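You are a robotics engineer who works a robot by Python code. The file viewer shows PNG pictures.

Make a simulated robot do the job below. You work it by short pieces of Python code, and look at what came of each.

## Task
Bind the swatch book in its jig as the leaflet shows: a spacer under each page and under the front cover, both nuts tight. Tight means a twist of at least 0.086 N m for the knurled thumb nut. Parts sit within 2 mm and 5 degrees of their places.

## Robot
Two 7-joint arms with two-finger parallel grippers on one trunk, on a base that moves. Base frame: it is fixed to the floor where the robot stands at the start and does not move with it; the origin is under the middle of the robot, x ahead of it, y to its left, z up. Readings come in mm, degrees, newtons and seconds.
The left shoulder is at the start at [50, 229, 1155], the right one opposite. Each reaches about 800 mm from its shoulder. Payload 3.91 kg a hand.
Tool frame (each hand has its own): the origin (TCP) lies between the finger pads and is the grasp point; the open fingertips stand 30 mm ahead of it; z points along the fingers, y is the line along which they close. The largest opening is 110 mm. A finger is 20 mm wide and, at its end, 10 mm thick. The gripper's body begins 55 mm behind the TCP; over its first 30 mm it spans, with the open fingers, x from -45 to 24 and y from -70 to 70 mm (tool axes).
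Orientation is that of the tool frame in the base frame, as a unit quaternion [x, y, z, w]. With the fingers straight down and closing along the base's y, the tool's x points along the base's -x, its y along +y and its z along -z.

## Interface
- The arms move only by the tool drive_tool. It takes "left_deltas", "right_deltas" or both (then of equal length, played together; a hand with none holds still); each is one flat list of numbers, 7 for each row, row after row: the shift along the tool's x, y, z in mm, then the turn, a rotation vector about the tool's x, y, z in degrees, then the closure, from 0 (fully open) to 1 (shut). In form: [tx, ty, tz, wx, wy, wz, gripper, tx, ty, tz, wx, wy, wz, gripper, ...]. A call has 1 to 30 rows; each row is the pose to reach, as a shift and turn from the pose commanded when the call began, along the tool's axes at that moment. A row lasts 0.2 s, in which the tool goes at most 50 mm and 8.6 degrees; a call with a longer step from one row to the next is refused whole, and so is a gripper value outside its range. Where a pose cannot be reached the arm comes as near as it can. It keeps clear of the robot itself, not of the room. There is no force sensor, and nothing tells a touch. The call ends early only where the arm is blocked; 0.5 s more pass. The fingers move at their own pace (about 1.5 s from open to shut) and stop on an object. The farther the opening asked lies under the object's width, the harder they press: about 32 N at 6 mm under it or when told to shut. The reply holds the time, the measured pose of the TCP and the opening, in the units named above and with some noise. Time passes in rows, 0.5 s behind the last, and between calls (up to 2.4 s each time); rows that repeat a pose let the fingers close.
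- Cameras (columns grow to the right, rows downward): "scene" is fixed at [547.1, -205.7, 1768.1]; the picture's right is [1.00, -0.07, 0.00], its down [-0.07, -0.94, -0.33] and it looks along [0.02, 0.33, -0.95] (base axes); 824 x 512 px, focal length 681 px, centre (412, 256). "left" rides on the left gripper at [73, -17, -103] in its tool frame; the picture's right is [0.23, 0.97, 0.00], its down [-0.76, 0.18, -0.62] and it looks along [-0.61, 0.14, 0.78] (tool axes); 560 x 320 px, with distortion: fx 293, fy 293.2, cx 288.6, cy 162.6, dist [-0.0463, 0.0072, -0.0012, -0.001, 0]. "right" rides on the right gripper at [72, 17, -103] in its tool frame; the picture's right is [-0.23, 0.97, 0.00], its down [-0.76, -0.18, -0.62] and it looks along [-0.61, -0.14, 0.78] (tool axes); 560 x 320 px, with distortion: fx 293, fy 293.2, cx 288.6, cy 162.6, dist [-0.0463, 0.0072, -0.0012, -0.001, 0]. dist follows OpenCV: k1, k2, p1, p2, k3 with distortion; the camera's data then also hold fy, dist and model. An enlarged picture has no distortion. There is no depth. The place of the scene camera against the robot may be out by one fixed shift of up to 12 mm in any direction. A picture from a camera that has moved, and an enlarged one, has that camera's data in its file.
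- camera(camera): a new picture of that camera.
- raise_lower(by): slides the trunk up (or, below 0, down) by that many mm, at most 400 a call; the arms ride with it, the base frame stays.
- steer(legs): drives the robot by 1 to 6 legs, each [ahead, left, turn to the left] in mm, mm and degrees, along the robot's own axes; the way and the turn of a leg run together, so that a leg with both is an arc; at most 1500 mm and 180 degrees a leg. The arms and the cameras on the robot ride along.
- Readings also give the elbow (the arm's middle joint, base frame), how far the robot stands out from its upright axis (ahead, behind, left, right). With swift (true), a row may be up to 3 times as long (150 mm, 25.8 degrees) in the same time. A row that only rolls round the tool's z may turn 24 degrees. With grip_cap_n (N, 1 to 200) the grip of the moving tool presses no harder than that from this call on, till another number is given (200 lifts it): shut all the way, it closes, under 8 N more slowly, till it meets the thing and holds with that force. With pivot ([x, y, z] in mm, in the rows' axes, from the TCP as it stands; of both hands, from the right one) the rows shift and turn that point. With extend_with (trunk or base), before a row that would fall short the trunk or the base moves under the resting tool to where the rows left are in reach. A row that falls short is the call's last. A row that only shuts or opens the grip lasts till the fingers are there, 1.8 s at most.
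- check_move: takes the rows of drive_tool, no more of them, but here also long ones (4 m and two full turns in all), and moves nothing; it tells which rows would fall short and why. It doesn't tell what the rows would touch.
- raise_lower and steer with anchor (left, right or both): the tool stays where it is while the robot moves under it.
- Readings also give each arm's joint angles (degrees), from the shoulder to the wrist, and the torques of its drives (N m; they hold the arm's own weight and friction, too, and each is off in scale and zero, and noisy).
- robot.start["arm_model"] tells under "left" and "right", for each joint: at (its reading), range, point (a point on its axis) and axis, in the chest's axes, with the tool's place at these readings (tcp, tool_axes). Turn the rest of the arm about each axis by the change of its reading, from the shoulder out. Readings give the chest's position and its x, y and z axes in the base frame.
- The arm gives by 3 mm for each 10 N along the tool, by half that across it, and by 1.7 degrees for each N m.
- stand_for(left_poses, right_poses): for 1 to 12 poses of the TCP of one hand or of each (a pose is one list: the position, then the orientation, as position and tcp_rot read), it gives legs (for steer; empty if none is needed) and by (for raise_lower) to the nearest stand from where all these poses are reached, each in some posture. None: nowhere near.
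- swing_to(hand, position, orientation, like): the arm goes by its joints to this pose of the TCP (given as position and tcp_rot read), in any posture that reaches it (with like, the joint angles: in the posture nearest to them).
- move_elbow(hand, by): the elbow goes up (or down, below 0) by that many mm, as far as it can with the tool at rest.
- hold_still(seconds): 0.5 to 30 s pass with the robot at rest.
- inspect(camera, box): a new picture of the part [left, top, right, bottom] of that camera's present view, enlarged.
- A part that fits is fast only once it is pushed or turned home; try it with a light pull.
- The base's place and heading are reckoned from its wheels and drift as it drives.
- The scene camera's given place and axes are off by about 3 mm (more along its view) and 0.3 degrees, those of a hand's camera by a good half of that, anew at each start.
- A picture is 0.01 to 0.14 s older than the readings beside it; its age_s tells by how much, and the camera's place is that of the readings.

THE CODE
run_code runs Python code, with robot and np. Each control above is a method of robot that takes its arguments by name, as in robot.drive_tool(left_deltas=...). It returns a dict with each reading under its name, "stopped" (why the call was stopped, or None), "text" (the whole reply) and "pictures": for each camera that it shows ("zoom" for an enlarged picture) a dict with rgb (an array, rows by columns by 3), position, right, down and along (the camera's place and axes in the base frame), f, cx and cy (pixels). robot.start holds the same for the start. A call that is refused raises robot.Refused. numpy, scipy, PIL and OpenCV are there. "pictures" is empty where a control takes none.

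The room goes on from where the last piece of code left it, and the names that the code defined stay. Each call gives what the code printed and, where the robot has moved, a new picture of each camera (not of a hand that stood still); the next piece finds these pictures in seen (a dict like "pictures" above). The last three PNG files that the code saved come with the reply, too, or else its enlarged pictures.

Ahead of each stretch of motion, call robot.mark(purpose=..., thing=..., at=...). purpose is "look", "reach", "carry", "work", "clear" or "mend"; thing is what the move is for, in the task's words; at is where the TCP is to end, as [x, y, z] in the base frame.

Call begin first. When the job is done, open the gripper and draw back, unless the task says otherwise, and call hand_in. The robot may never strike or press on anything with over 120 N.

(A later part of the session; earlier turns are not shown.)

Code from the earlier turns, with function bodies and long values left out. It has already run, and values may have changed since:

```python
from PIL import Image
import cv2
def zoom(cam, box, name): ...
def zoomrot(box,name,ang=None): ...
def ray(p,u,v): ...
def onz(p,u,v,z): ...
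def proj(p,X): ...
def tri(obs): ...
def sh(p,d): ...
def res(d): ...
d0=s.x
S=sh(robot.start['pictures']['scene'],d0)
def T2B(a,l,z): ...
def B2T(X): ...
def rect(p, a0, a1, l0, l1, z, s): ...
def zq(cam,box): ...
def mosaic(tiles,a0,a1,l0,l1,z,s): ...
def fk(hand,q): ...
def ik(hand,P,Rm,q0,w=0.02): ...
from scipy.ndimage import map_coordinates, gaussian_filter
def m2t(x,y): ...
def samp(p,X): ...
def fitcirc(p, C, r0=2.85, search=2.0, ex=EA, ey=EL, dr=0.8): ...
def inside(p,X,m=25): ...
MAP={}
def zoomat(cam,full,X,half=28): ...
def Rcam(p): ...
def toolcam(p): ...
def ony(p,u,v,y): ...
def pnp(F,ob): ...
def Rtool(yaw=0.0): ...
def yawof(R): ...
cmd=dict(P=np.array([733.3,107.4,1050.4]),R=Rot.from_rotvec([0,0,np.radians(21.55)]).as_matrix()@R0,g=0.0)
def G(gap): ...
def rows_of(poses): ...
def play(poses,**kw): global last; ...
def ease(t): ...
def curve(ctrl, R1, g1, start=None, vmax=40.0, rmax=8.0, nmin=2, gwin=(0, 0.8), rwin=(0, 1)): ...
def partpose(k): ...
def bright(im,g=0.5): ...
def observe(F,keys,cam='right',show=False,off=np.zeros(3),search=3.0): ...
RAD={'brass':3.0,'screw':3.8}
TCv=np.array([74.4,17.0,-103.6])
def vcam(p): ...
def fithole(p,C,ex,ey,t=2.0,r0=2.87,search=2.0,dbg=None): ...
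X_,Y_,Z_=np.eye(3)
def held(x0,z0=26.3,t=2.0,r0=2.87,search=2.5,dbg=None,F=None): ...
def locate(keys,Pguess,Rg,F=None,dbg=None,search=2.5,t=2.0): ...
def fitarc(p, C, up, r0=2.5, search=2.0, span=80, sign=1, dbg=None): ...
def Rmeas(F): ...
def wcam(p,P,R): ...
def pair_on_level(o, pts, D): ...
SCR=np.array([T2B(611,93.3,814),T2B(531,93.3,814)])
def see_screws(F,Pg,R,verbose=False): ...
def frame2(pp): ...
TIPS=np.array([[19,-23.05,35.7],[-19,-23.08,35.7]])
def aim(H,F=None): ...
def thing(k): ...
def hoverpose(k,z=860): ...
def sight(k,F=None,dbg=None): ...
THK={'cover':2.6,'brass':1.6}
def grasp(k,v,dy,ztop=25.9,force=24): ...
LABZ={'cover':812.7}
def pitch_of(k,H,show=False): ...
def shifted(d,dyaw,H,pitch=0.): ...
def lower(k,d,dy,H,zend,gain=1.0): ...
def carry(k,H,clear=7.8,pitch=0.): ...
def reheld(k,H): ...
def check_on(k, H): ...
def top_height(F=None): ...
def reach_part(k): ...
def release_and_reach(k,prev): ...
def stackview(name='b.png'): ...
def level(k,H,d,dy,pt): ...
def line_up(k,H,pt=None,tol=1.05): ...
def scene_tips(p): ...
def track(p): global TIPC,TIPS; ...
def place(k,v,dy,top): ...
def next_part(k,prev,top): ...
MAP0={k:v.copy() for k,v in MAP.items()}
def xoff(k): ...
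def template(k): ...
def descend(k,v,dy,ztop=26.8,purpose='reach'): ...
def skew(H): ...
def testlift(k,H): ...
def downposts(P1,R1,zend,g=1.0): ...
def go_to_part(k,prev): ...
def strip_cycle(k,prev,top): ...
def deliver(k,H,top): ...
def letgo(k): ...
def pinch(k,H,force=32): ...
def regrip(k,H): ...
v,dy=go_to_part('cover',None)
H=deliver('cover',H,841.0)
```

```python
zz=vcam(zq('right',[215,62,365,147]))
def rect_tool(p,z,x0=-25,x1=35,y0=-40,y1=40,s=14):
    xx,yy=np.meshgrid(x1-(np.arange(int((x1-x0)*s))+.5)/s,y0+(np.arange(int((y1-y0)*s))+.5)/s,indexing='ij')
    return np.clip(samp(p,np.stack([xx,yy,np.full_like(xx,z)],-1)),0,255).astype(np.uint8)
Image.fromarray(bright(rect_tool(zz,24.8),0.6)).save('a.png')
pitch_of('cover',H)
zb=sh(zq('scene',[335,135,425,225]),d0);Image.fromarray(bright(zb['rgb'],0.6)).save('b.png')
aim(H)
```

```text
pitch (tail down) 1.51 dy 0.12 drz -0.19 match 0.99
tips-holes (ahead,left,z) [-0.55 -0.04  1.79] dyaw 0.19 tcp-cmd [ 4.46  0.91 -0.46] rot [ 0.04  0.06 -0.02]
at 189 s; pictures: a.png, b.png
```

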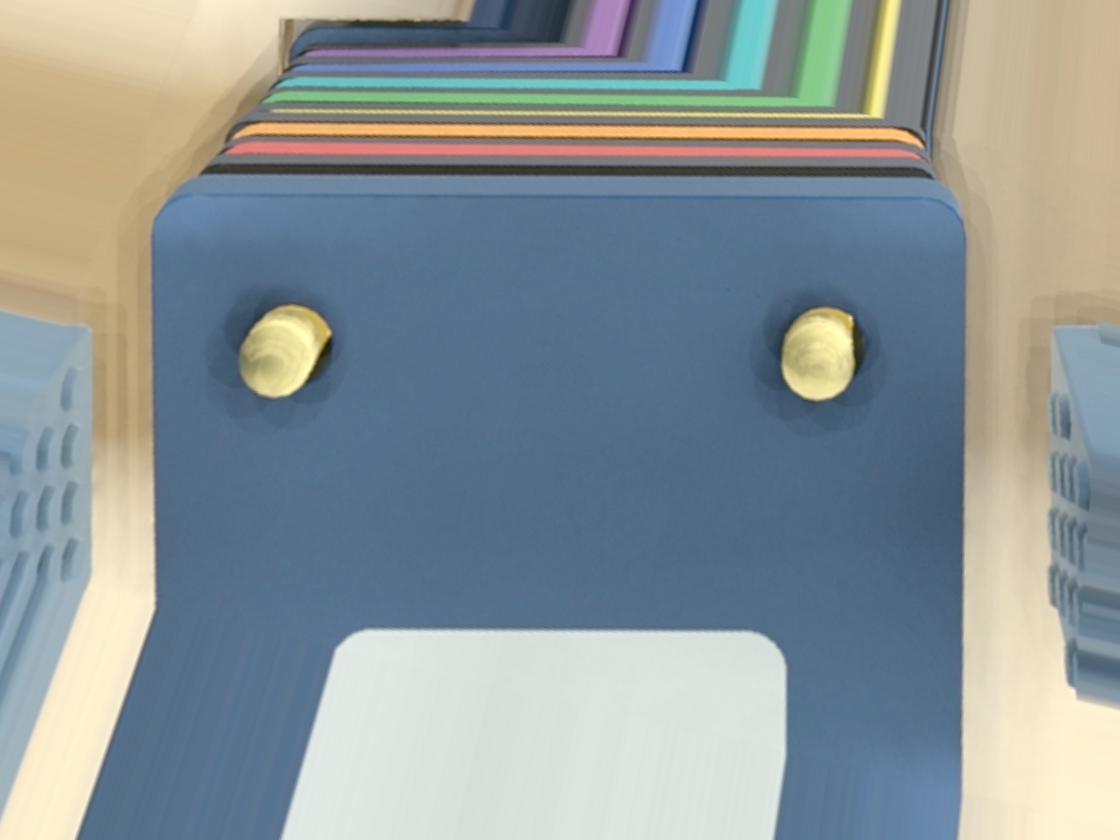

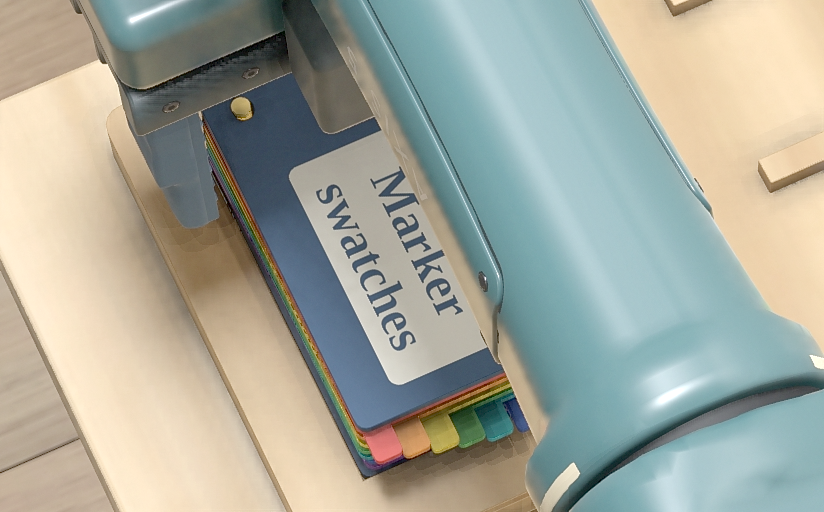

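```python
P0=cmd['P'].copy();Y=cmd['R'][:,1]
robot.mark(purpose='mend',thing='front cover',at=(P0-7.5*Y).tolist())
r=play([(P0-s*Y,cmd['R'],cmd['g']) for s in (2.5,5.2,6.2,6.9,7.5)])
zz=vcam(zq('right',[205,52,385,154]))
Image.fromarray(bright(rect_tool(zz,27.5,y0=-35,y1=45),0.6)).save('a.png');aim(H)
```

```text
t 189.8 cmd [559.58  58.45 873.2 ] err [ 1.09  0.49 -1.3 ] rot [ 0.16 -0.03 -0.21] gap 71.2 stop None
tips-holes (ahead,left,z) [6.73 0.04 1.59] dyaw 0.22 tcp-cmd [ 4.68  0.85 -0.26] rot [ 0.1   0.06 -0.05]
at 190 s; pictures: scene, right, a.png
```

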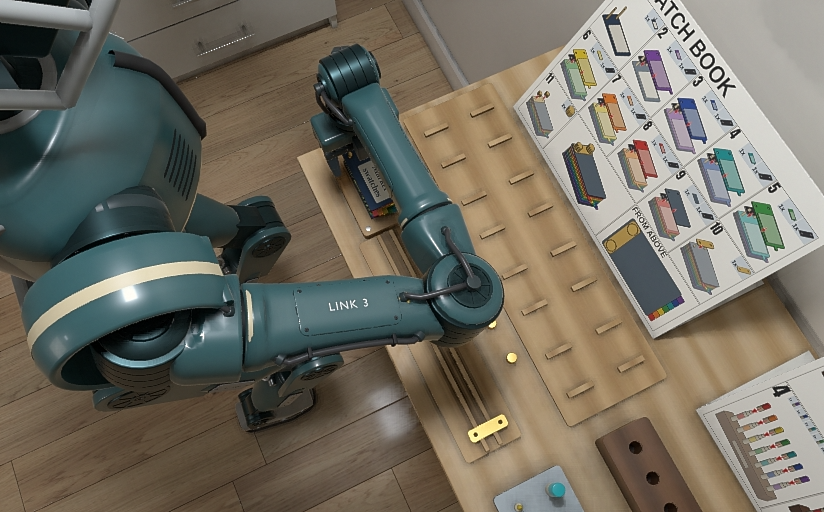

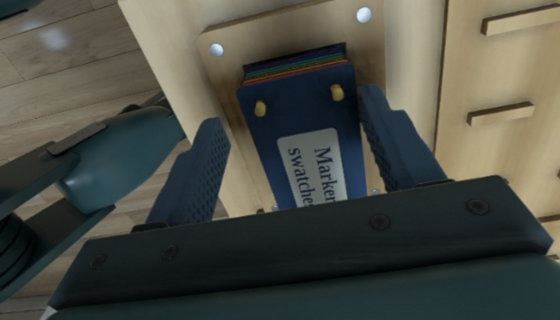

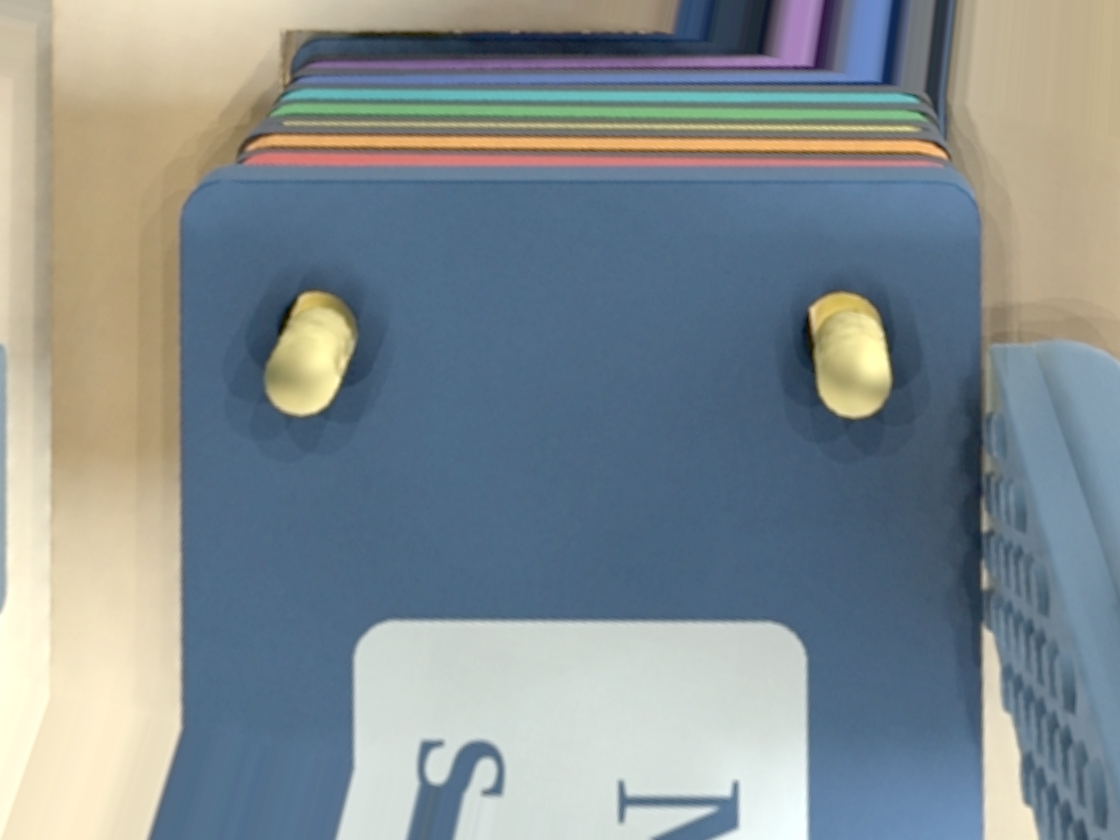

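```python
def reach_from(k,pre):
    tgt,R=hoverpose(k);P0,Rs,g0=pre[-1]
    robot.mark(purpose='reach',thing=thing(k),at=tgt.tolist())
    top=np.array([P0[0],P0[1],935.]);top2=np.array([tgt[0],tgt[1],915.])
    return play(pre+curve([top,top,top2,tgt],R,G(69),start=pre[-1],vmax=46,rwin=(0.3,1)))
r=reach_from('brass',[(cmd['P']+2.5*Y+[0,0,0.3],cmd['R'],cmd['g']),(cmd['P']+4.5*Y+[0,0,4],cmd['R'],cmd['g'])])
dbg=[];v,dy=sight('brass',dbg=dbg);track(stackview());Image.fromarray(np.hstack(dbg)).save('a.png')
```

```text
t 194.0 cmd [ 552.94 -371.41  860.2 ] err [ 0.67 -2.01 -1.8 ] rot [0.09 0.07 0.12] gap 70.1 stop None
hole? [ 1.21 -0.05  0.  ] 2.8371990832997067 0.017818609690581244
hole? [ 1.15 -0.07  0.  ] 2.8599235066511914 0.02590456474558467
brass holes from TCP [  0.22   2.12 -47.24] yaw 0.74 hand yaw 0.9 vs map [ 1.18 -0.05  0.01]
posts shifted [-0.26 -0.35] [-0.22 -0.37]
at 194 s; pictures: scene, right, b.png, a.png
```

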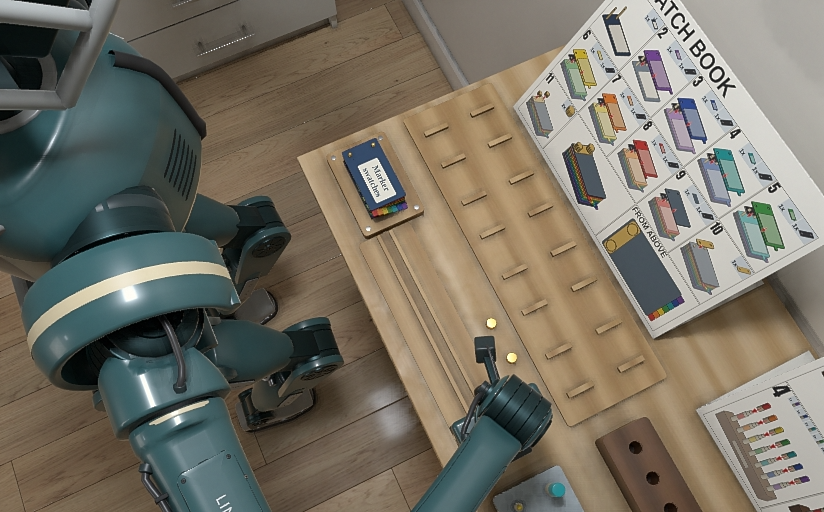

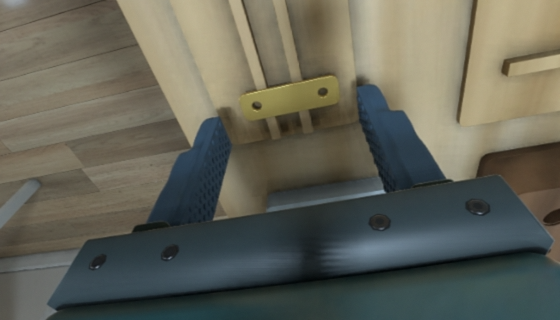

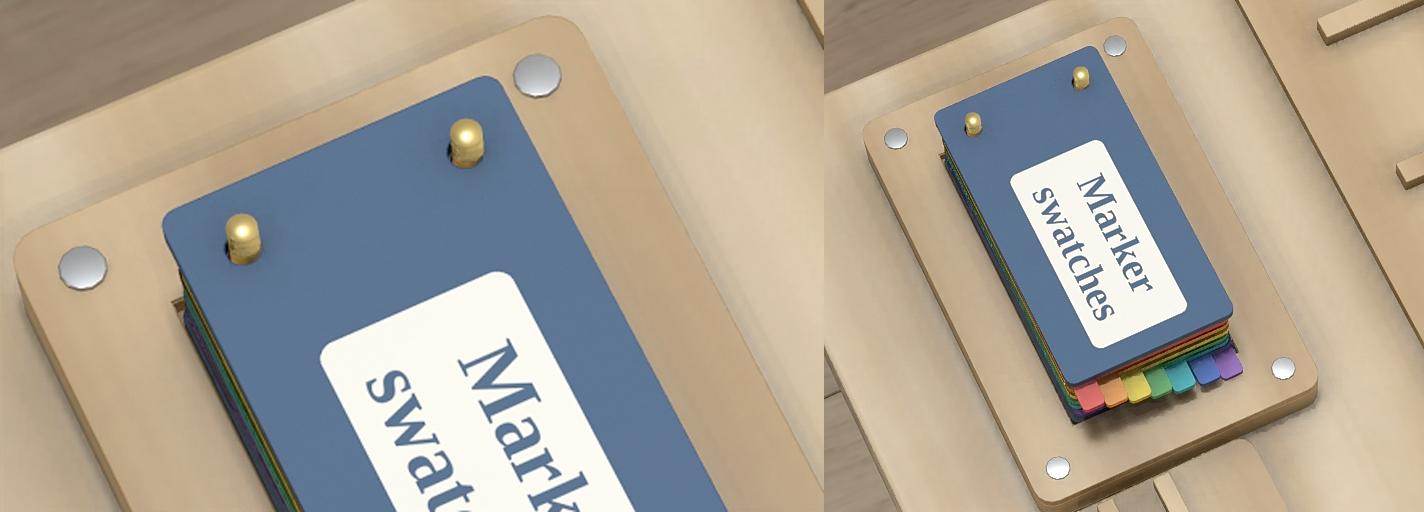

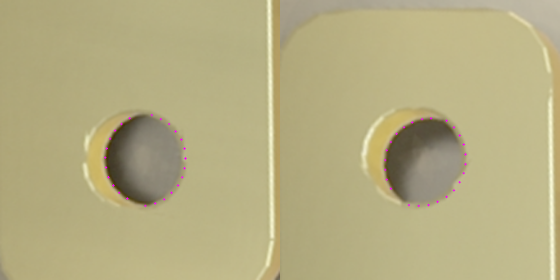

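```python
zn=sh(zq('scene',[470,305,565,375]),d0)
THK['brass']=2.0;RAD['brass']=2.87
v,dy=sight('brass');v[2]=-47.8+0.7*(v[2]+47.8)
H=grasp('brass',v,dy*0.6,ztop=26.9,force=24);assert abs(skew(H))<1.5
H=deliver('brass',H,842.6)
letgo('brass')
Image.fromarray(zn['rgb']).save('b.png')
```

```text
brass holes from TCP [  0.21   2.16 -46.89] yaw 0.84 hand yaw 0.9 vs map [ 1.17 -0.02  0.36]
t 195.8 cmd [ 553.15 -369.25  839.94] err [ 0.98  0.14 -0.54] rot [-0.06  0.09  0.16] gap 55.3 stop None
held centre [-0.97 -0.19 27.04] rot about tool z 0.09 r [np.float64(2.8), np.float64(2.81)] e [0.012, 0.012]
t 199.5 cmd [567.25  69.85 883.94] err [-0.36 -0.36 -0.04] rot [ 0.03 -0.25  0.33] gap 55.3 stop None
held centre [-1.   -0.19 27.13] rot about tool z 0.12 r [np.float64(2.78), np.float64(2.77)] e [0.012, 0.012]
tips-holes (ahead,left,z) [ 0.08  1.41 -7.17] dyaw -0.18 tcp-cmd [ 3.57 -0.4   0.05] rot [ 0.03 -0.08  0.34]
t 200.1 cmd [567.29  70.7  882.97] err [-0.52  0.67  0.33] rot [ 0.03 -0.25  0.4 ] gap 55.3 stop None
tips-holes (ahead,left,z) [ 0.28 -0.14 -6.04] dyaw -0.14 tcp-cmd [ 3.37  0.32 -0.11] rot [-0.   -0.03  0.45]
t 200.9 cmd [567.44  70.63 874.8 ] err [-0.6   0.07  2.3 ] rot [ 0.03 -0.25 -0.1 ] gap 55.3 stop None
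tips-holes (ahead,left,z) [-0.11 -0.8  -0.05] dyaw 0.35 tcp-cmd [3.62 1.08 2.07] rot [-0.06 -0.16  0.16]
t 201.9 cmd [567.44  70.63 874.8 ] err [-1.14  0.07 -1.1 ] rot [ 0.   -0.    0.06] gap 69.3 stop None
at 202 s; pictures: scene, right, a.png, b.png
```

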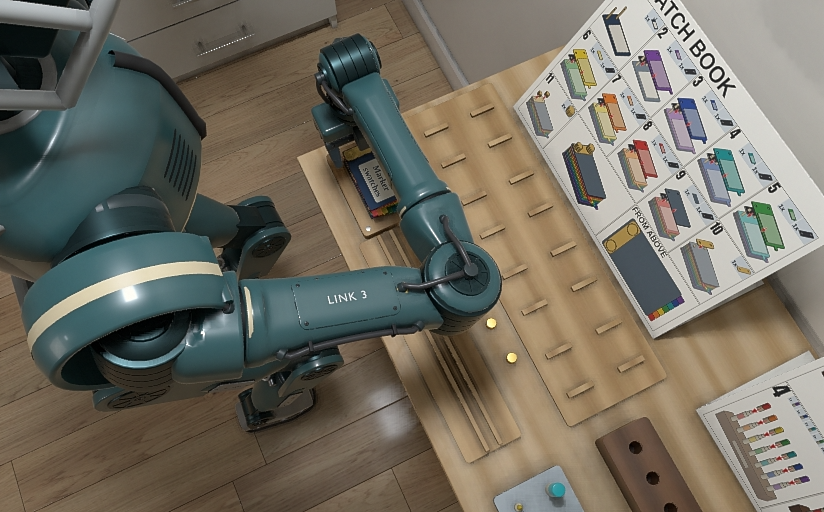

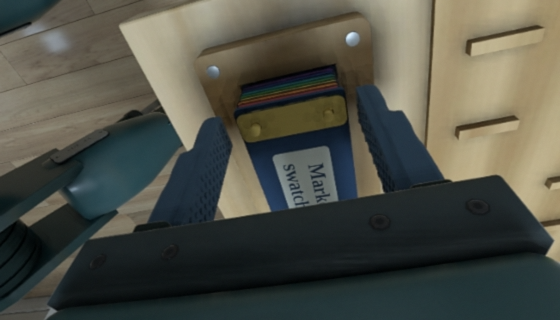

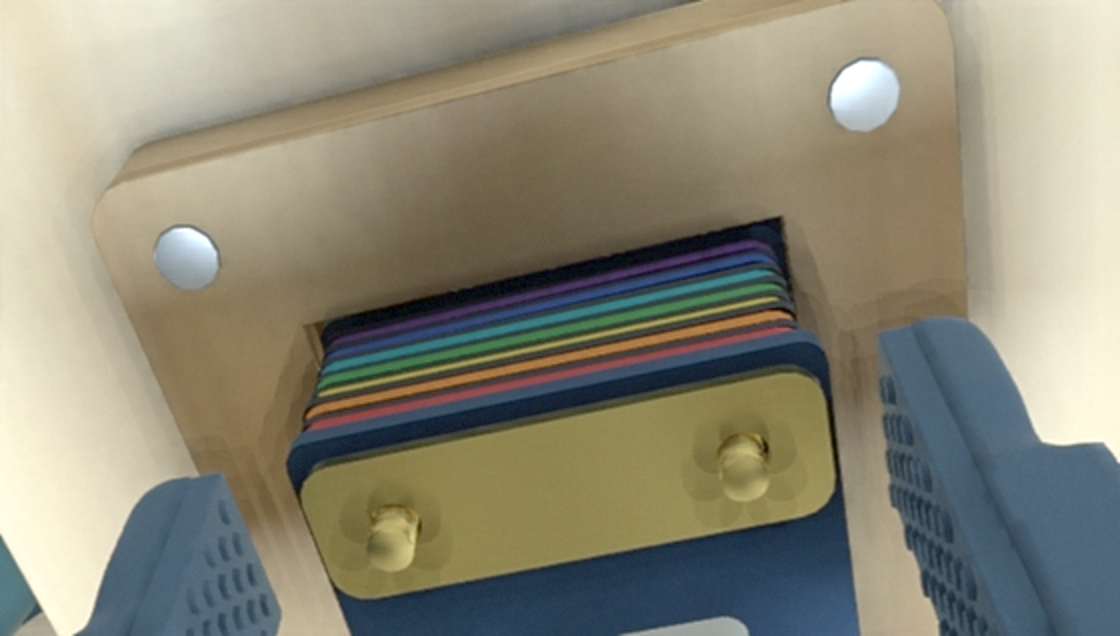

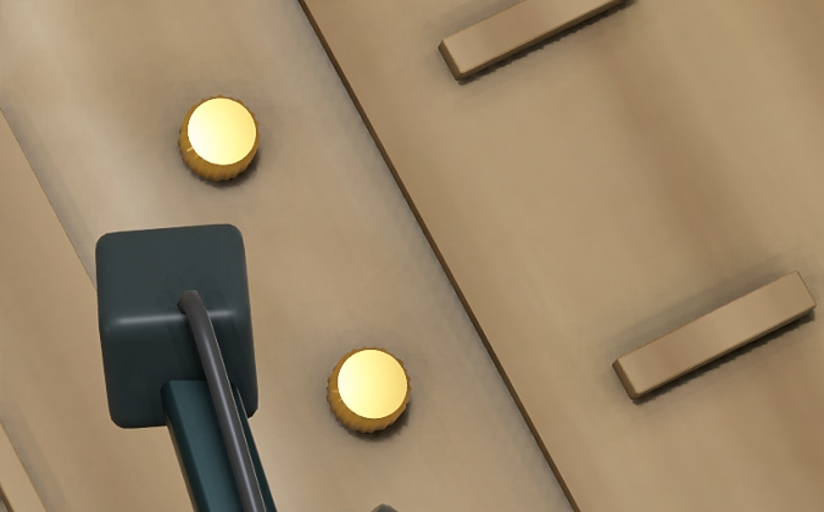

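```python
zz=vcam(zq('right',[220,76,364,158]))
im=rect_tool(zz,29.0,x0=-18,x1=24,y0=-36,y1=36,s=18);Image.fromarray(bright(im,0.7)).save('a.png');aim(H)
for x in (-3,0,3,9.5,-12):
    row=gaussian_filter(im[int((24-x)*18)-6:int((24-x)*18)+6].astype(float).mean(0),(1.5,0));g=np.linalg.norm(np.gradient(row,axis=0),axis=1)
    from scipy.signal import find_peaks
    pk,_=find_peaks(g,height=1.5);print(x,[(round(-36+(p+.5)/18,2),round(g[p],1)) for p in pk if abs(-36+p/18)>25])
F=robot.camera(camera='right')['pictures']['right'];V=vcam(F);tp=[];dbg=[]
for y in (19,-19):
    C=np.array([-1.5,y,25.]);z=vcam(zoomat('right',V,C));o=fitarc(z,C,-Z_,r0=2.55,search=2,dbg=dbg);print(o);tp.append(o[0])
tp=np.array(tp);print(TCv+(tp-TCv)*38/np.linalg.norm(tp[0]-tp[1]))
Image.fromarray(np.hstack(dbg)).save('c.png')
Image.fromarray(rect(zn,610,650,-315,-228,812,14)).save('b.png')
```

```text
tips-holes (ahead,left,z) [ 0.38 -0.08  2.79] dyaw 0.31 tcp-cmd [ 3.11  0.44 -0.76] rot [-0.23 -0.1   0.08]
-3 [(np.float64(-35.58), np.float64(5.6)), (np.float64(-34.25), np.float64(9.8)), (np.float64(-31.64), np.float64(1.7)), (np.float64(-27.69), np.float64(22.7)), (np.float64(-27.36), np.float64(13.7)), (np.float64(-25.03), np.float64(2.1)), (np.float64(28.75), np.float64(1.5)), (np.float64(29.14), np.float64(23.3)), (np.float64(29.86), np.float64(21.1)), (np.float64(34.81), np.float64(9.4)), (np.float64(35.47), np.float64(3.7)), (np.float64(35.81), np.float64(1.7))]
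0 [(np.float64(-35.75), np.float64(5.7)), (np.float64(-34.25), np.float64(5.1)), (np.float64(-33.14), np.float64(1.8)), (np.float64(-31.64), np.float64(1.7)), (np.float64(-28.75), np.float64(1.7)), (np.float64(-27.64), np.float64(17.7)), (np.float64(-27.36), np.float64(13.3)), (np.float64(29.14), np.float64(20.2)), (np.float64(29.86), np.float64(19.5)), (np.float64(32.31), np.float64(1.5)), (np.float64(34.64), np.float64(8.7)), (np.float64(35.08), np.float64(3.5)), (np.float64(35.42), np.float64(2.7)), (np.float64(35.86), np.float64(2.2))]
3 [(np.float64(-35.81), np.float64(1.5)), (np.float64(-34.25), np.float64(4.5)), (np.float64(-33.14), np.float64(2.4)), (np.float64(-31.69), np.float64(2.7)), (np.float64(-30.19), np.float64(2.0)), (np.float64(-28.69), np.float64(2.6)), (np.float64(-27.64), np.float64(12.1)), (np.float64(-27.36), np.float64(13.5)), (np.float64(29.14), np.float64(20.6)), (np.float64(29.86), np.float64(15.2)), (np.float64(33.25), np.float64(1.7)), (np.float64(34.81), np.float64(7.3)), (np.float64(35.08), np.float64(6.4)), (np.float64(35.42), np.float64(6.4))]
9.5 [(np.float64(-34.47), np.float64(2.8)), (np.float64(-34.25), np.float64(3.6)), (np.float64(-33.19), np.float64(1.8)), (np.float64(-28.64), np.float64(1.9)), (np.float64(-27.08), np.float64(8.5)), (np.float64(29.14), np.float64(4.5)), (np.float64(29.53), np.float64(4.4)), (np.float64(30.19), np.float64(1.9)), (np.float64(31.64), np.float64(2.6)), (np.float64(33.31), np.float64(1.9)), (np.float64(34.97), np.float64(2.7))]
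-12 [(np.float64(-35.86), np.float64(6.6)), (np.float64(-27.69), np.float64(26.6)), (np.float64(29.81), np.float64(21.5)), (np.float64(35.42), np.float64(16.4))]
(array([-1.25, 19.63, 25.14]), np.float64(2.6159008213812647), 0.024875390133795028)
(array([ -1.25, -18.58,  25.26]), np.float64(2.6315762142410124), 0.03928807251767852)
[[ -0.82  19.62  24.41]
 [ -0.82 -18.38  24.53]]
at 202 s; pictures: a.png, c.png, b.png
```

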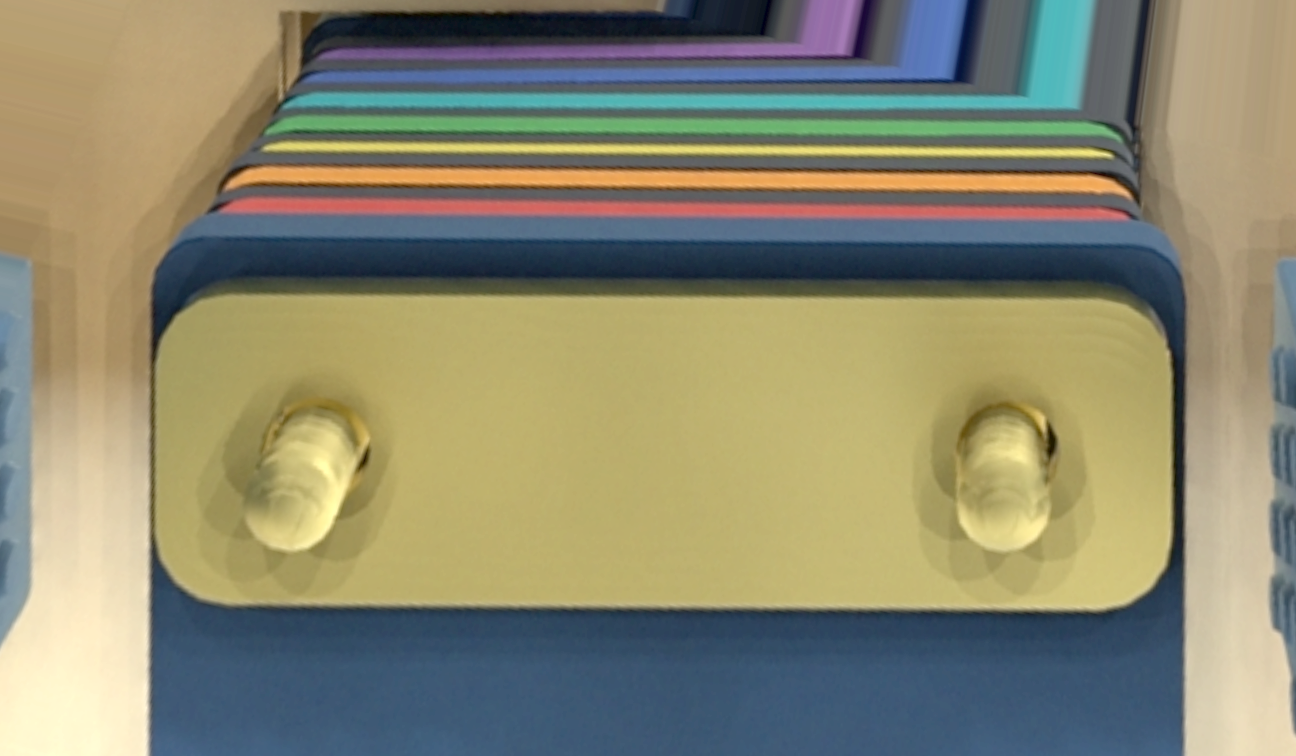

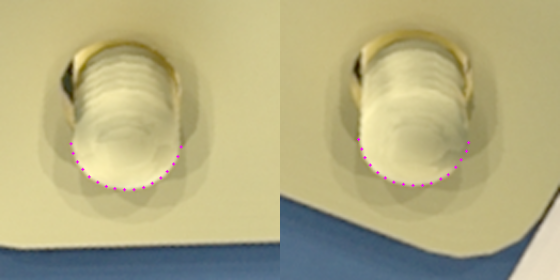

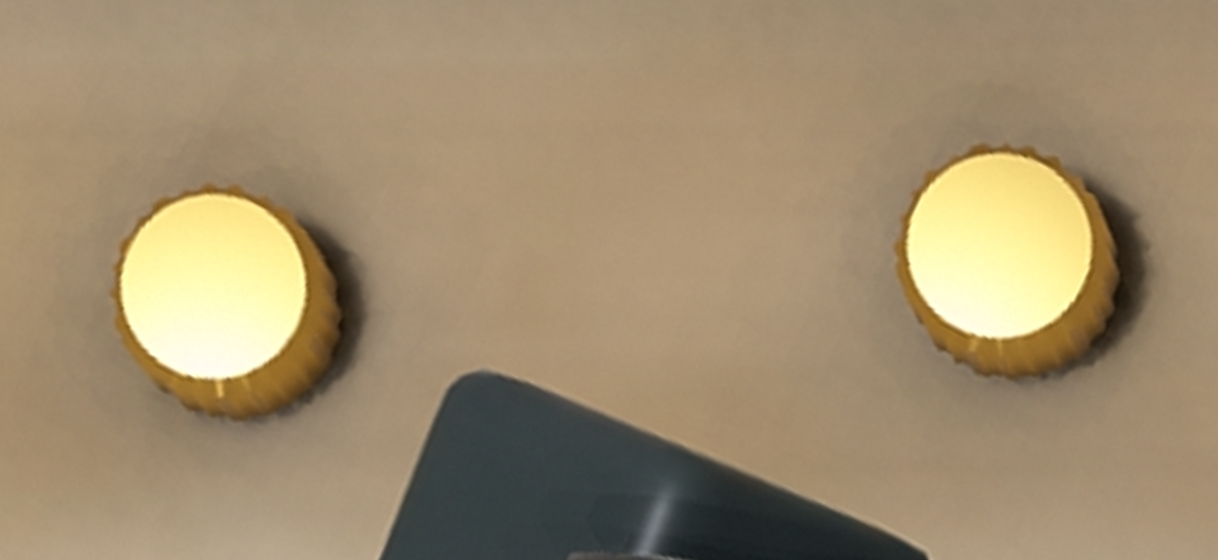

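```python
TCv=np.array([75.75,17.16,-103.6]);OFF=T2B(3.6,-0.45,-0.3);JOFF=T2B(3.55,-0.35,0)
NUT=[]
for a,l in ((629.7,-243.0),(632.6,-299.2)):
    C,r_,e,_=fitcirc(zn,T2B(a,l,811),r0=6.65,search=1.5,dr=0.3);print(B2T(C),r_,e);NUT.append(C)
def reach_nut(i,yaw=85):
    P0=cmd['P'].copy();tgt=NUT[i]+[0,0,46]-OFF
    robot.mark(purpose='reach',thing='thumb nut',at=tgt.tolist())
    top=np.array([P0[0],P0[1],940.]);top2=np.array([tgt[0],tgt[1],915.])
    ps=curve([top,top,top2,tgt],Rtool(yaw),G(32),vmax=40,rmax=8.3,rwin=(0.18,1),gwin=(0.3,0.85))
    return ps
ps=reach_nut(0)
for P,R,g in ps[:8]: print(B2T(P),round(yawof(R),1),round(110*(1-g)))
print(len(ps),robot.check_move(right_deltas=rows_of(ps))['text'])
```

```text
[ 629.73 -243.08  811.  ] 6.613198798384292 0.012489076381476227
[ 632.65 -299.28  811.  ] 6.6024447587218775 0.023320308503769205
[567.44  70.63 877.77] -0.1 69
[567.46  70.5  886.25] -0.1 69
[567.74  68.98 899.48] -0.1 69
[569.38  60.24 914.24] 0.2 69
[572.92  41.35 922.55] 2.3 69
[577.31  17.93 925.45] 6.1 68
[582.15  -7.92 925.54] 11.3 64
[587.29 -35.32 923.87] 17.6 61
19 every row is in reach
at 202 s; pictures: scene
```

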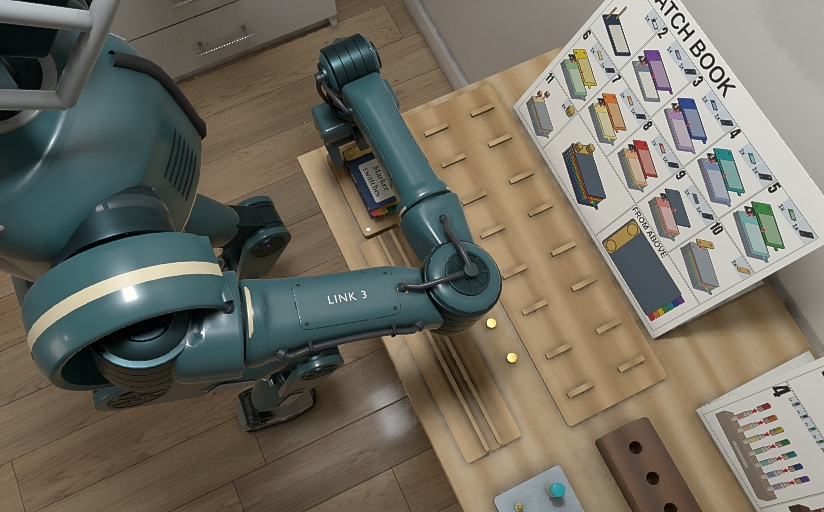

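```python
robot.mark(purpose='reach',thing='thumb nut',at=ps[-1][0].tolist())
r=play(ps);print(r['right_joint angles'])
def sight_nut(X,F=None,search=3.5,r0=6.6):
    F=F or robot.camera(camera='right')['pictures']['right']
    R=Rmeas(F);Pg=F['position']-R@np.array([72,17,-103.])+OFF;W=wcam(F,Pg,R)
    z=wcam(zoomat('right',W,X),Pg,R);C,r_,e,sc=fitcirc(z,X,r0=r0,search=search,dr=0.4)
    Cs=W['position']+(C-W['position'])*r0/r_
    print('nut from TCP',B2T(C-Pg),'r',round(r_,3),'e',round(e,3),'by size',B2T(Cs-Pg),'vs map',B2T(C-X))
    im=cv2.resize(bright(z['rgb'],0.7),None,fx=2,fy=2)
    for u,v in proj(z,C+r_*np.array([[np.cos(t),np.sin(t),0] for t in np.linspace(0,6.28,24)])): cv2.circle(im,(int(2*u),int(2*v)),1,(255,0,255),-1)
    Image.fromarray(im).save('a.png')
    return C-Pg,Cs-Pg
v,vs=sight_nut(NUT[0]);track(stackview())
```

```text
t 206.2 cmd [ 626.13 -242.63  857.3 ] err [ 0.99 -0.82  0.2 ] rot [ 0.14  0.09 -0.05] gap 32.1 stop None
[70.7, 65.0, -86.7, 109.8, -102.4, 79.4, -129.1]
nut from TCP [  0.17   2.   -47.04] r 6.518 e 0.024 by size [  1.1    1.73 -48.93] vs map [-2.19  1.33  0.  ]
posts shifted [ 0.27 -0.24] [ 0.33 -0.08]
at 206 s; pictures: scene, right, a.png, b.png
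```

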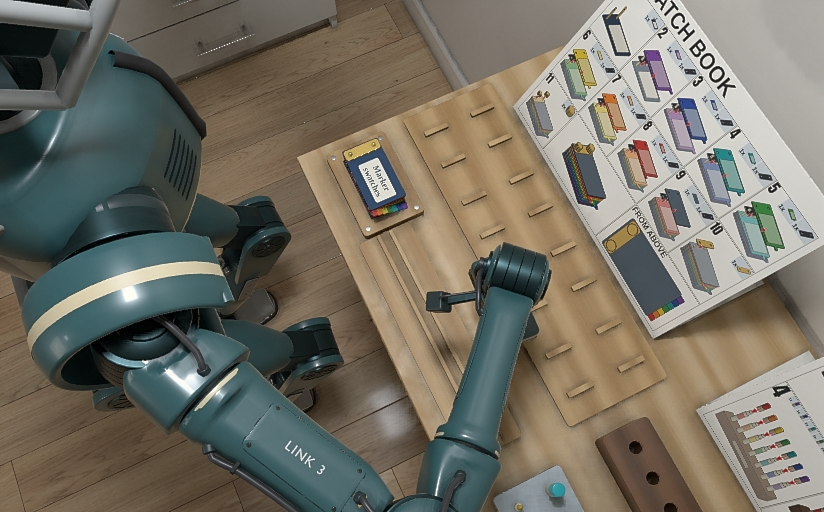

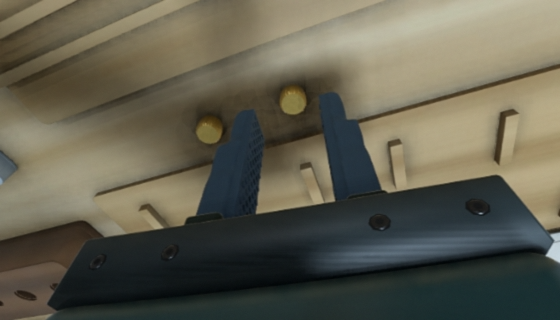

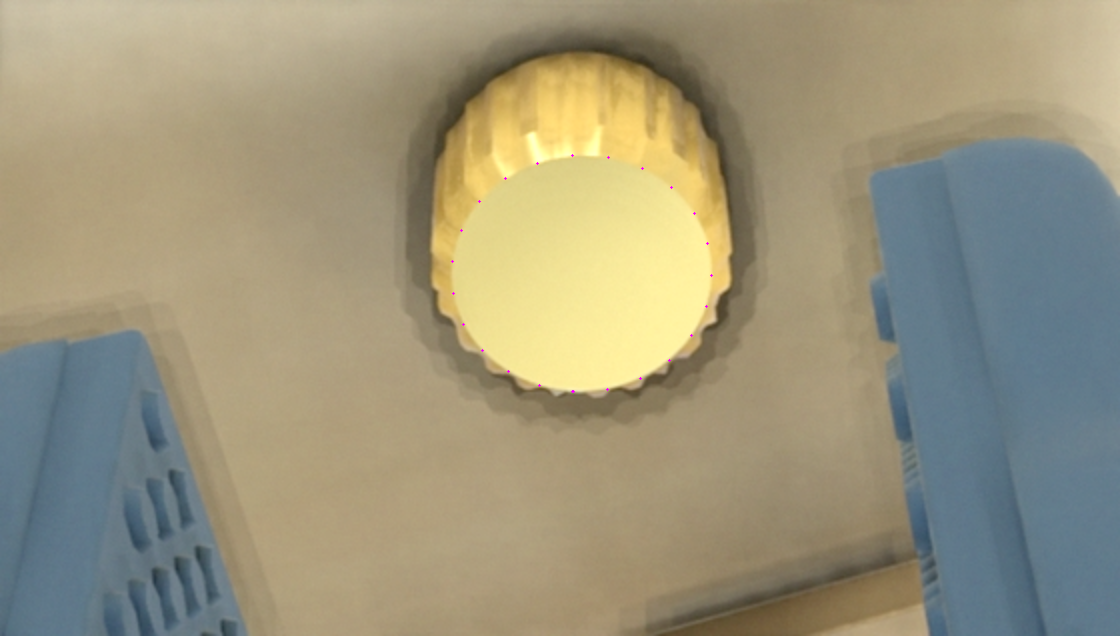

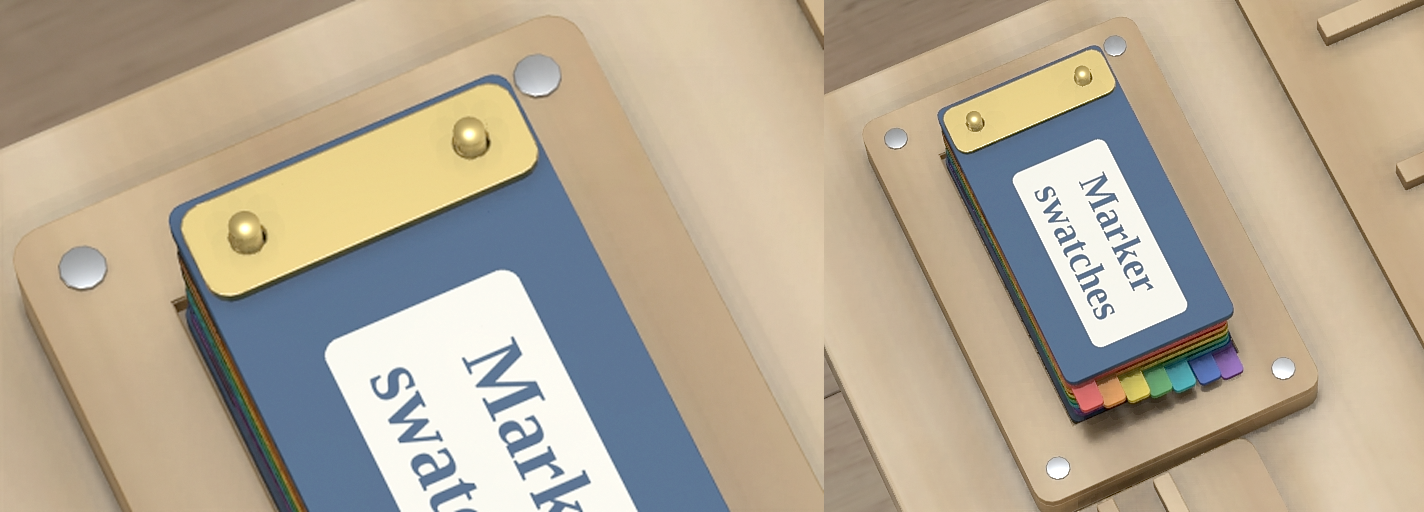

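```python
F=robot.camera(camera='right')['pictures']['right']
R=Rmeas(F);Pg=F['position']-R@np.array([72,17,-103.])+OFF;W=wcam(F,Pg,R);pts=[];rs=[]
for X in NUT:
    z=wcam(zoomat('right',W,X),Pg,R);C,r_,e,sc=fitcirc(z,X,r0=6.5,search=3.5,dr=0.4);pts.append(C);rs.append(r_);print(r_,e)
D=np.linalg.norm(NUT[0]-NUT[1]);h=pair_on_level(W['position'],pts,D);k_=(W['position']-h[0])[2]/(W['position']-pts[0])[2]
print(B2T(h-Pg),np.array(rs)*k_);RN=float(np.mean(rs)*k_)
v=h[0]-Pg
def pick_nut(v):
    tgt=cmd['P']+v+[0,0,24.9];R=cmd['R'].copy()
    robot.mark(purpose='reach',thing='thumb nut',at=tgt.tolist())
    return play(curve([tgt+[0,0,12],tgt],R,cmd['g'],vmax=11)+[(tgt,R,1.0)],grip_cap_n=24)
def held_nut(z0=24.9,x0=0.,show='a.png',search=2.5):
    F=robot.camera(camera='right')['pictures']['right'];V=vcam(F);X=np.array([x0,0,z0])
    z=vcam(zoomat('right',V,X));C,r_,e,sc=fitcirc(z,X,r0=RN,search=search,ex=X_,ey=Y_,dr=0.4)
    Cs=TCv+(C-TCv)*RN/r_
    print('nut top in tool',C,'r',round(r_,3),'e',round(e,3),'by size',Cs)
    im=cv2.resize(bright(z['rgb'],0.7),None,fx=2,fy=2)
    for u,v in proj(z,C+r_*np.array([[np.cos(t),np.sin(t),0] for t in np.linspace(0,6.28,24)])): cv2.circle(im,(int(2*u),int(2*v)),1,(255,0,255),-1)
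    Image.fromarray(im).save(show)
    return Cs
assert abs(v[2]+47)<2.5 and np.hypot(v[0],v[1])<4
r=pick_nut(v);N=held_nut()
```

```text
6.5194272603229715 0.020147060220320867
6.524599142177891 0.025214907867383562
[[  0.87   1.8  -48.45]
 [  3.82 -54.4  -48.45]] [6.58 6.59]
t 208.4 cmd [ 627.   -240.83  833.75] err [-0.16 -0.9   1.05] rot [-0.   -0.    0.08] gap 13.8 stop None
nut top in tool [-0.32 -0.01 24.9 ] r 6.582 e 0.127 by size [-0.34 -0.01 24.92]
at 208 s; pictures: scene, right, a.png
```

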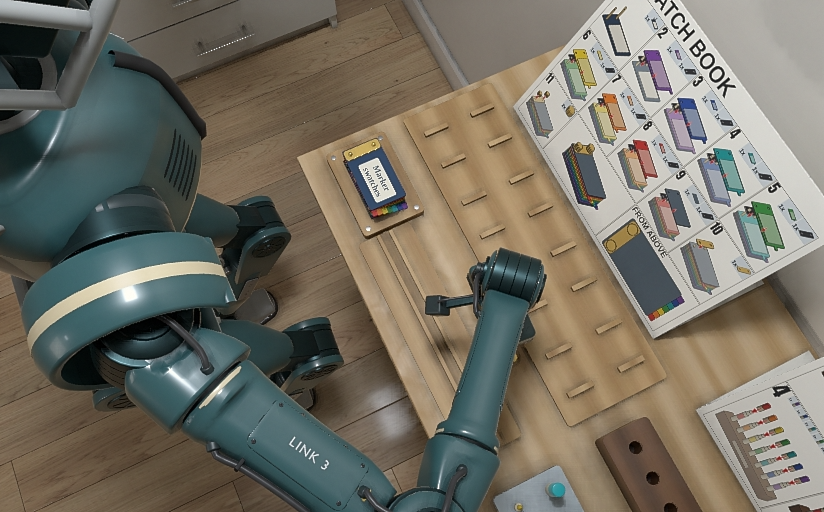

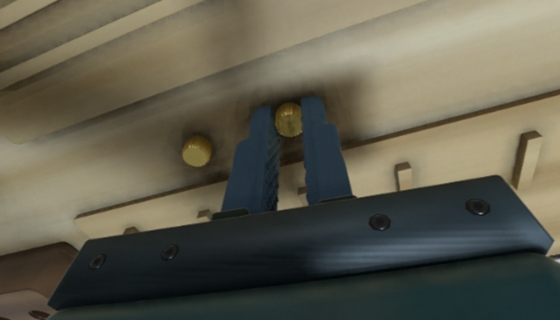

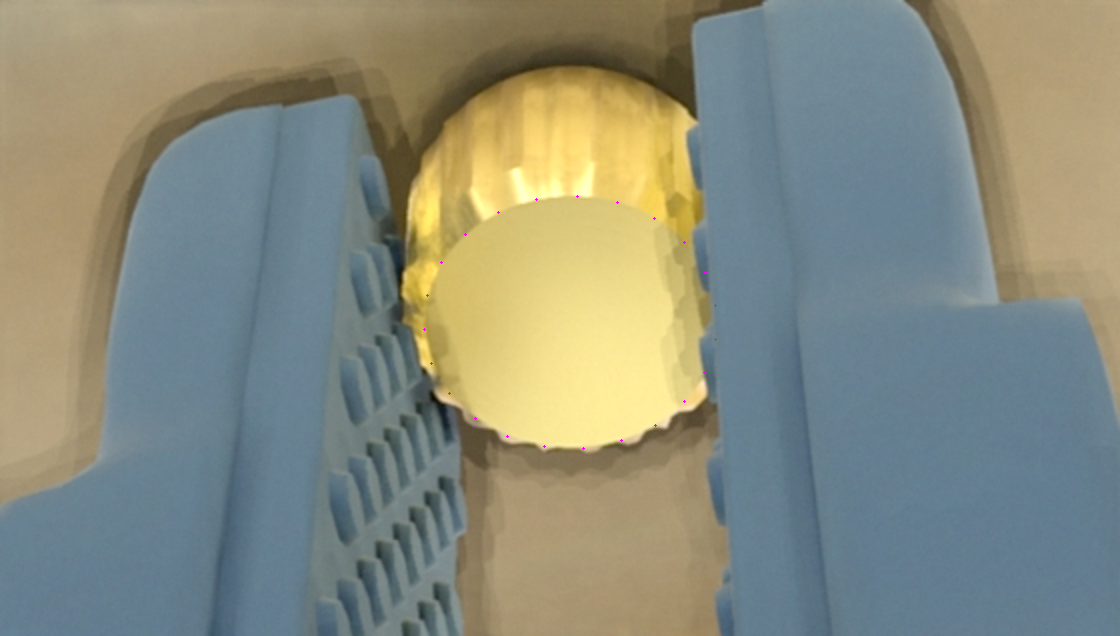

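```python
F=robot.camera(camera='right')['pictures']['right'];V=vcam(F);R=Rmeas(F)
XB=np.array([0,0,24.9])+R.T@(NUT[1]-NUT[0])
for hf in (24,26,28):
    z=vcam(zoomat('right',V,XB,hf));C,r_,e,sc=fitcirc(z,XB,r0=RN,search=2.5,ex=X_,ey=Y_,dr=0.4);CB=TCv+(C-TCv)*RN/r_
    print(C,r_,e,'B by size',CB,'-> A',CB-R.T@(NUT[1]-NUT[0]),' A on z=24.9 ->',C-R.T@(NUT[1]-NUT[0]))
def nut_edge(z0,x0=0.):
    F=robot.camera(camera='right')['pictures']['right'];V=vcam(F);X=np.array([x0,0,z0]);z=vcam(zoomat('right',V,X))
    th=np.radians(np.linspace(-55,35,40));xs=np.arange(-2,2,0.02)
    def score(dx):
        N=np.stack([np.cos(th),np.sin(th),0*th],1);a=samp(z,X+[dx,0,0]+(RN+0.12)*N);b=samp(z,X+[dx,0,0]+(RN-0.12)*N)
        return np.sqrt(np.linalg.norm(a-b,axis=1)).mean()
    s=np.array([score(dx) for dx in xs]);s=gaussian_filter(s,3);return x0+xs[s.argmax()],s.max()/np.median(s)
print(nut_edge(24.9))
# visibility of the screws from above each post for several hand turns
for post in (0,1):
    for yw in (90,120,150,160):
        Rr_=Rtool(yw);P=T2B(571+(19 if post==0 else -19),70,893);W=wcam(F,P,Rr_)
        o=B2T(W['position']);out=[]
        for X in SCR:
            x=B2T(X);q=x+(o-x)*(846-814)/(o[2]-814)
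            out.append((proj(W,X)[0].round(),'stack' if abs(q[0]-571)<33 and q[1]<85 else 'free'))
        print(post,yw,out,'other tip',proj(W,T2B(571-(19 if post==0 else -19),70,850))[0].round())
```

```text
[ -8.01 -55.77  24.81] 6.581037841827248 0.02359855405544664 B by size [ -8.04 -55.79  24.85] -> A [-0.43 -0.03 24.94]  A on z=24.9 -> [-0.4 -0.  24.9]
[ -7.99 -55.78  24.81] 6.58181875805207 0.025249926316321503 B by size [ -8.01 -55.8   24.84] -> A [-0.4  -0.04 24.93]  A on z=24.9 -> [-0.39 -0.02 24.9 ]
[ -8.01 -55.81  24.81] 6.57755450774746 0.022480745853054263 B by size [ -8.08 -55.87  24.92] -> A [-0.47 -0.11 25.01]  A on z=24.9 -> [-0.4  -0.05 24.9 ]
(np.float64(-0.3199999999999985), np.float32(2.362658))
0 90 [(array([330., 103.]), 'free'), (array([307., -30.]), 'free')] other tip [272.  39.]
0 120 [(array([312., 118.]), 'free'), (array([360.,  -2.]), 'free')] other tip [313.  41.]
0 150 [(array([290., 124.]), 'stack'), (array([386.,  46.]), 'free')] other tip [345.  62.]
0 160 [(array([283., 123.]), 'stack'), (array([388.,  63.]), 'free')] other tip [351.  72.]
1 90 [(array([337., 147.]), 'free'), (array([319.,  42.]), 'free')] other tip [303. 161.]
1 120 [(array([296., 159.]), 'free'), (array([335.,  62.]), 'free')] other tip [272. 160.]
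1 150 [(array([255., 153.]), 'stack'), (array([337.,  86.]), 'free')] other tip [244. 146.]
1 160 [(array([242., 147.]), 'stack'), (array([335.,  93.]), 'free')] other tip [237. 139.]
at 208 s; pictures: 765_zoom.png, 766_zoom.png, 768_zoom.png
```

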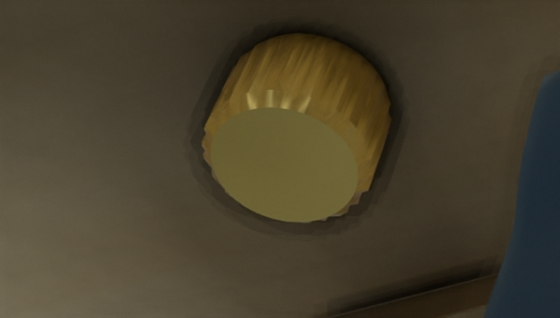

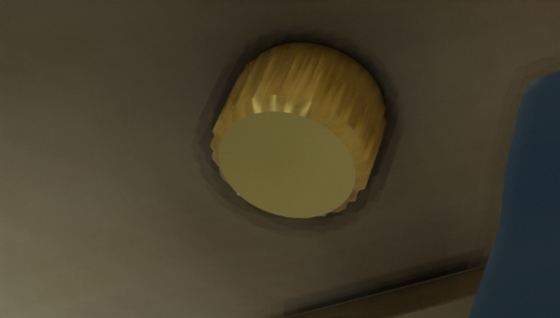

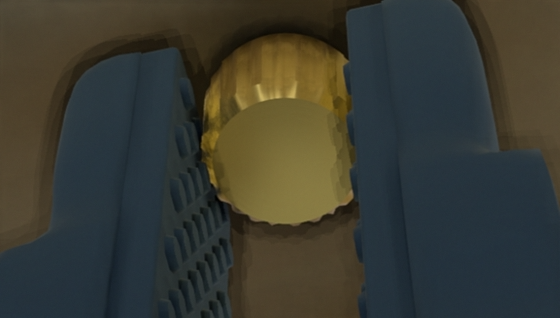

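```python
N=np.array([-0.38,0,24.9])
def post_xyz(i):
    o_,E=frame2(SCR);return o_+E@TIPS[i]
def carry_nut(i,N,yaw=152):
    R=Rtool(yaw);tgt=post_xyz(i)+[0,0,2.6+3.0+11.8]-R@N-JOFF
    P0=cmd['P'].copy();a=np.array([P0[0],P0[1],925.]);b=np.array([tgt[0],tgt[1],935.])
    ps=curve([a,a,b,b,tgt],R,1.0,vmax=42,rmax=8.3,rwin=(0.15,0.92))
    for P,_,_ in ps:
        t=B2T(P);assert t[1]<-70 or P[2]>890,t
    return ps
ps=carry_nut(0,N);print(len(ps),B2T(ps[-1][0]),robot.check_move(right_deltas=rows_of(ps))['text'])
robot.mark(purpose='carry',thing='thumb nut',at=ps[-1][0].tolist())
r=play(ps);print(r['right_joint angles'],[l for l in r['text'].split('\n') if 'allow' in l]);assert r['right_finger_gap']>12
print(nut_edge(24.9))
za=zq('right',[240,30,420,150]);Image.fromarray(bright(za['rgb'],0.7)).resize((1120,636)).save('a.png')
```

```text
16 [586.54  70.03 892.  ] every row is in reach
t 212.3 cmd [586.54  70.03 892.  ] err [-0.45  0.68 -0.5 ] rot [-0.22 -0.08  0.08] gap 13.7 stop None
[78.2, 15.1, -91.3, 104.3, -102.1, 88.8, -152.7] ["right joints allow a turn about the tool's z of: [330.0, -20.0]"]
(np.float64(-0.3199999999999985), np.float32(2.3485153))
at 212 s; pictures: scene, right, a.png
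```

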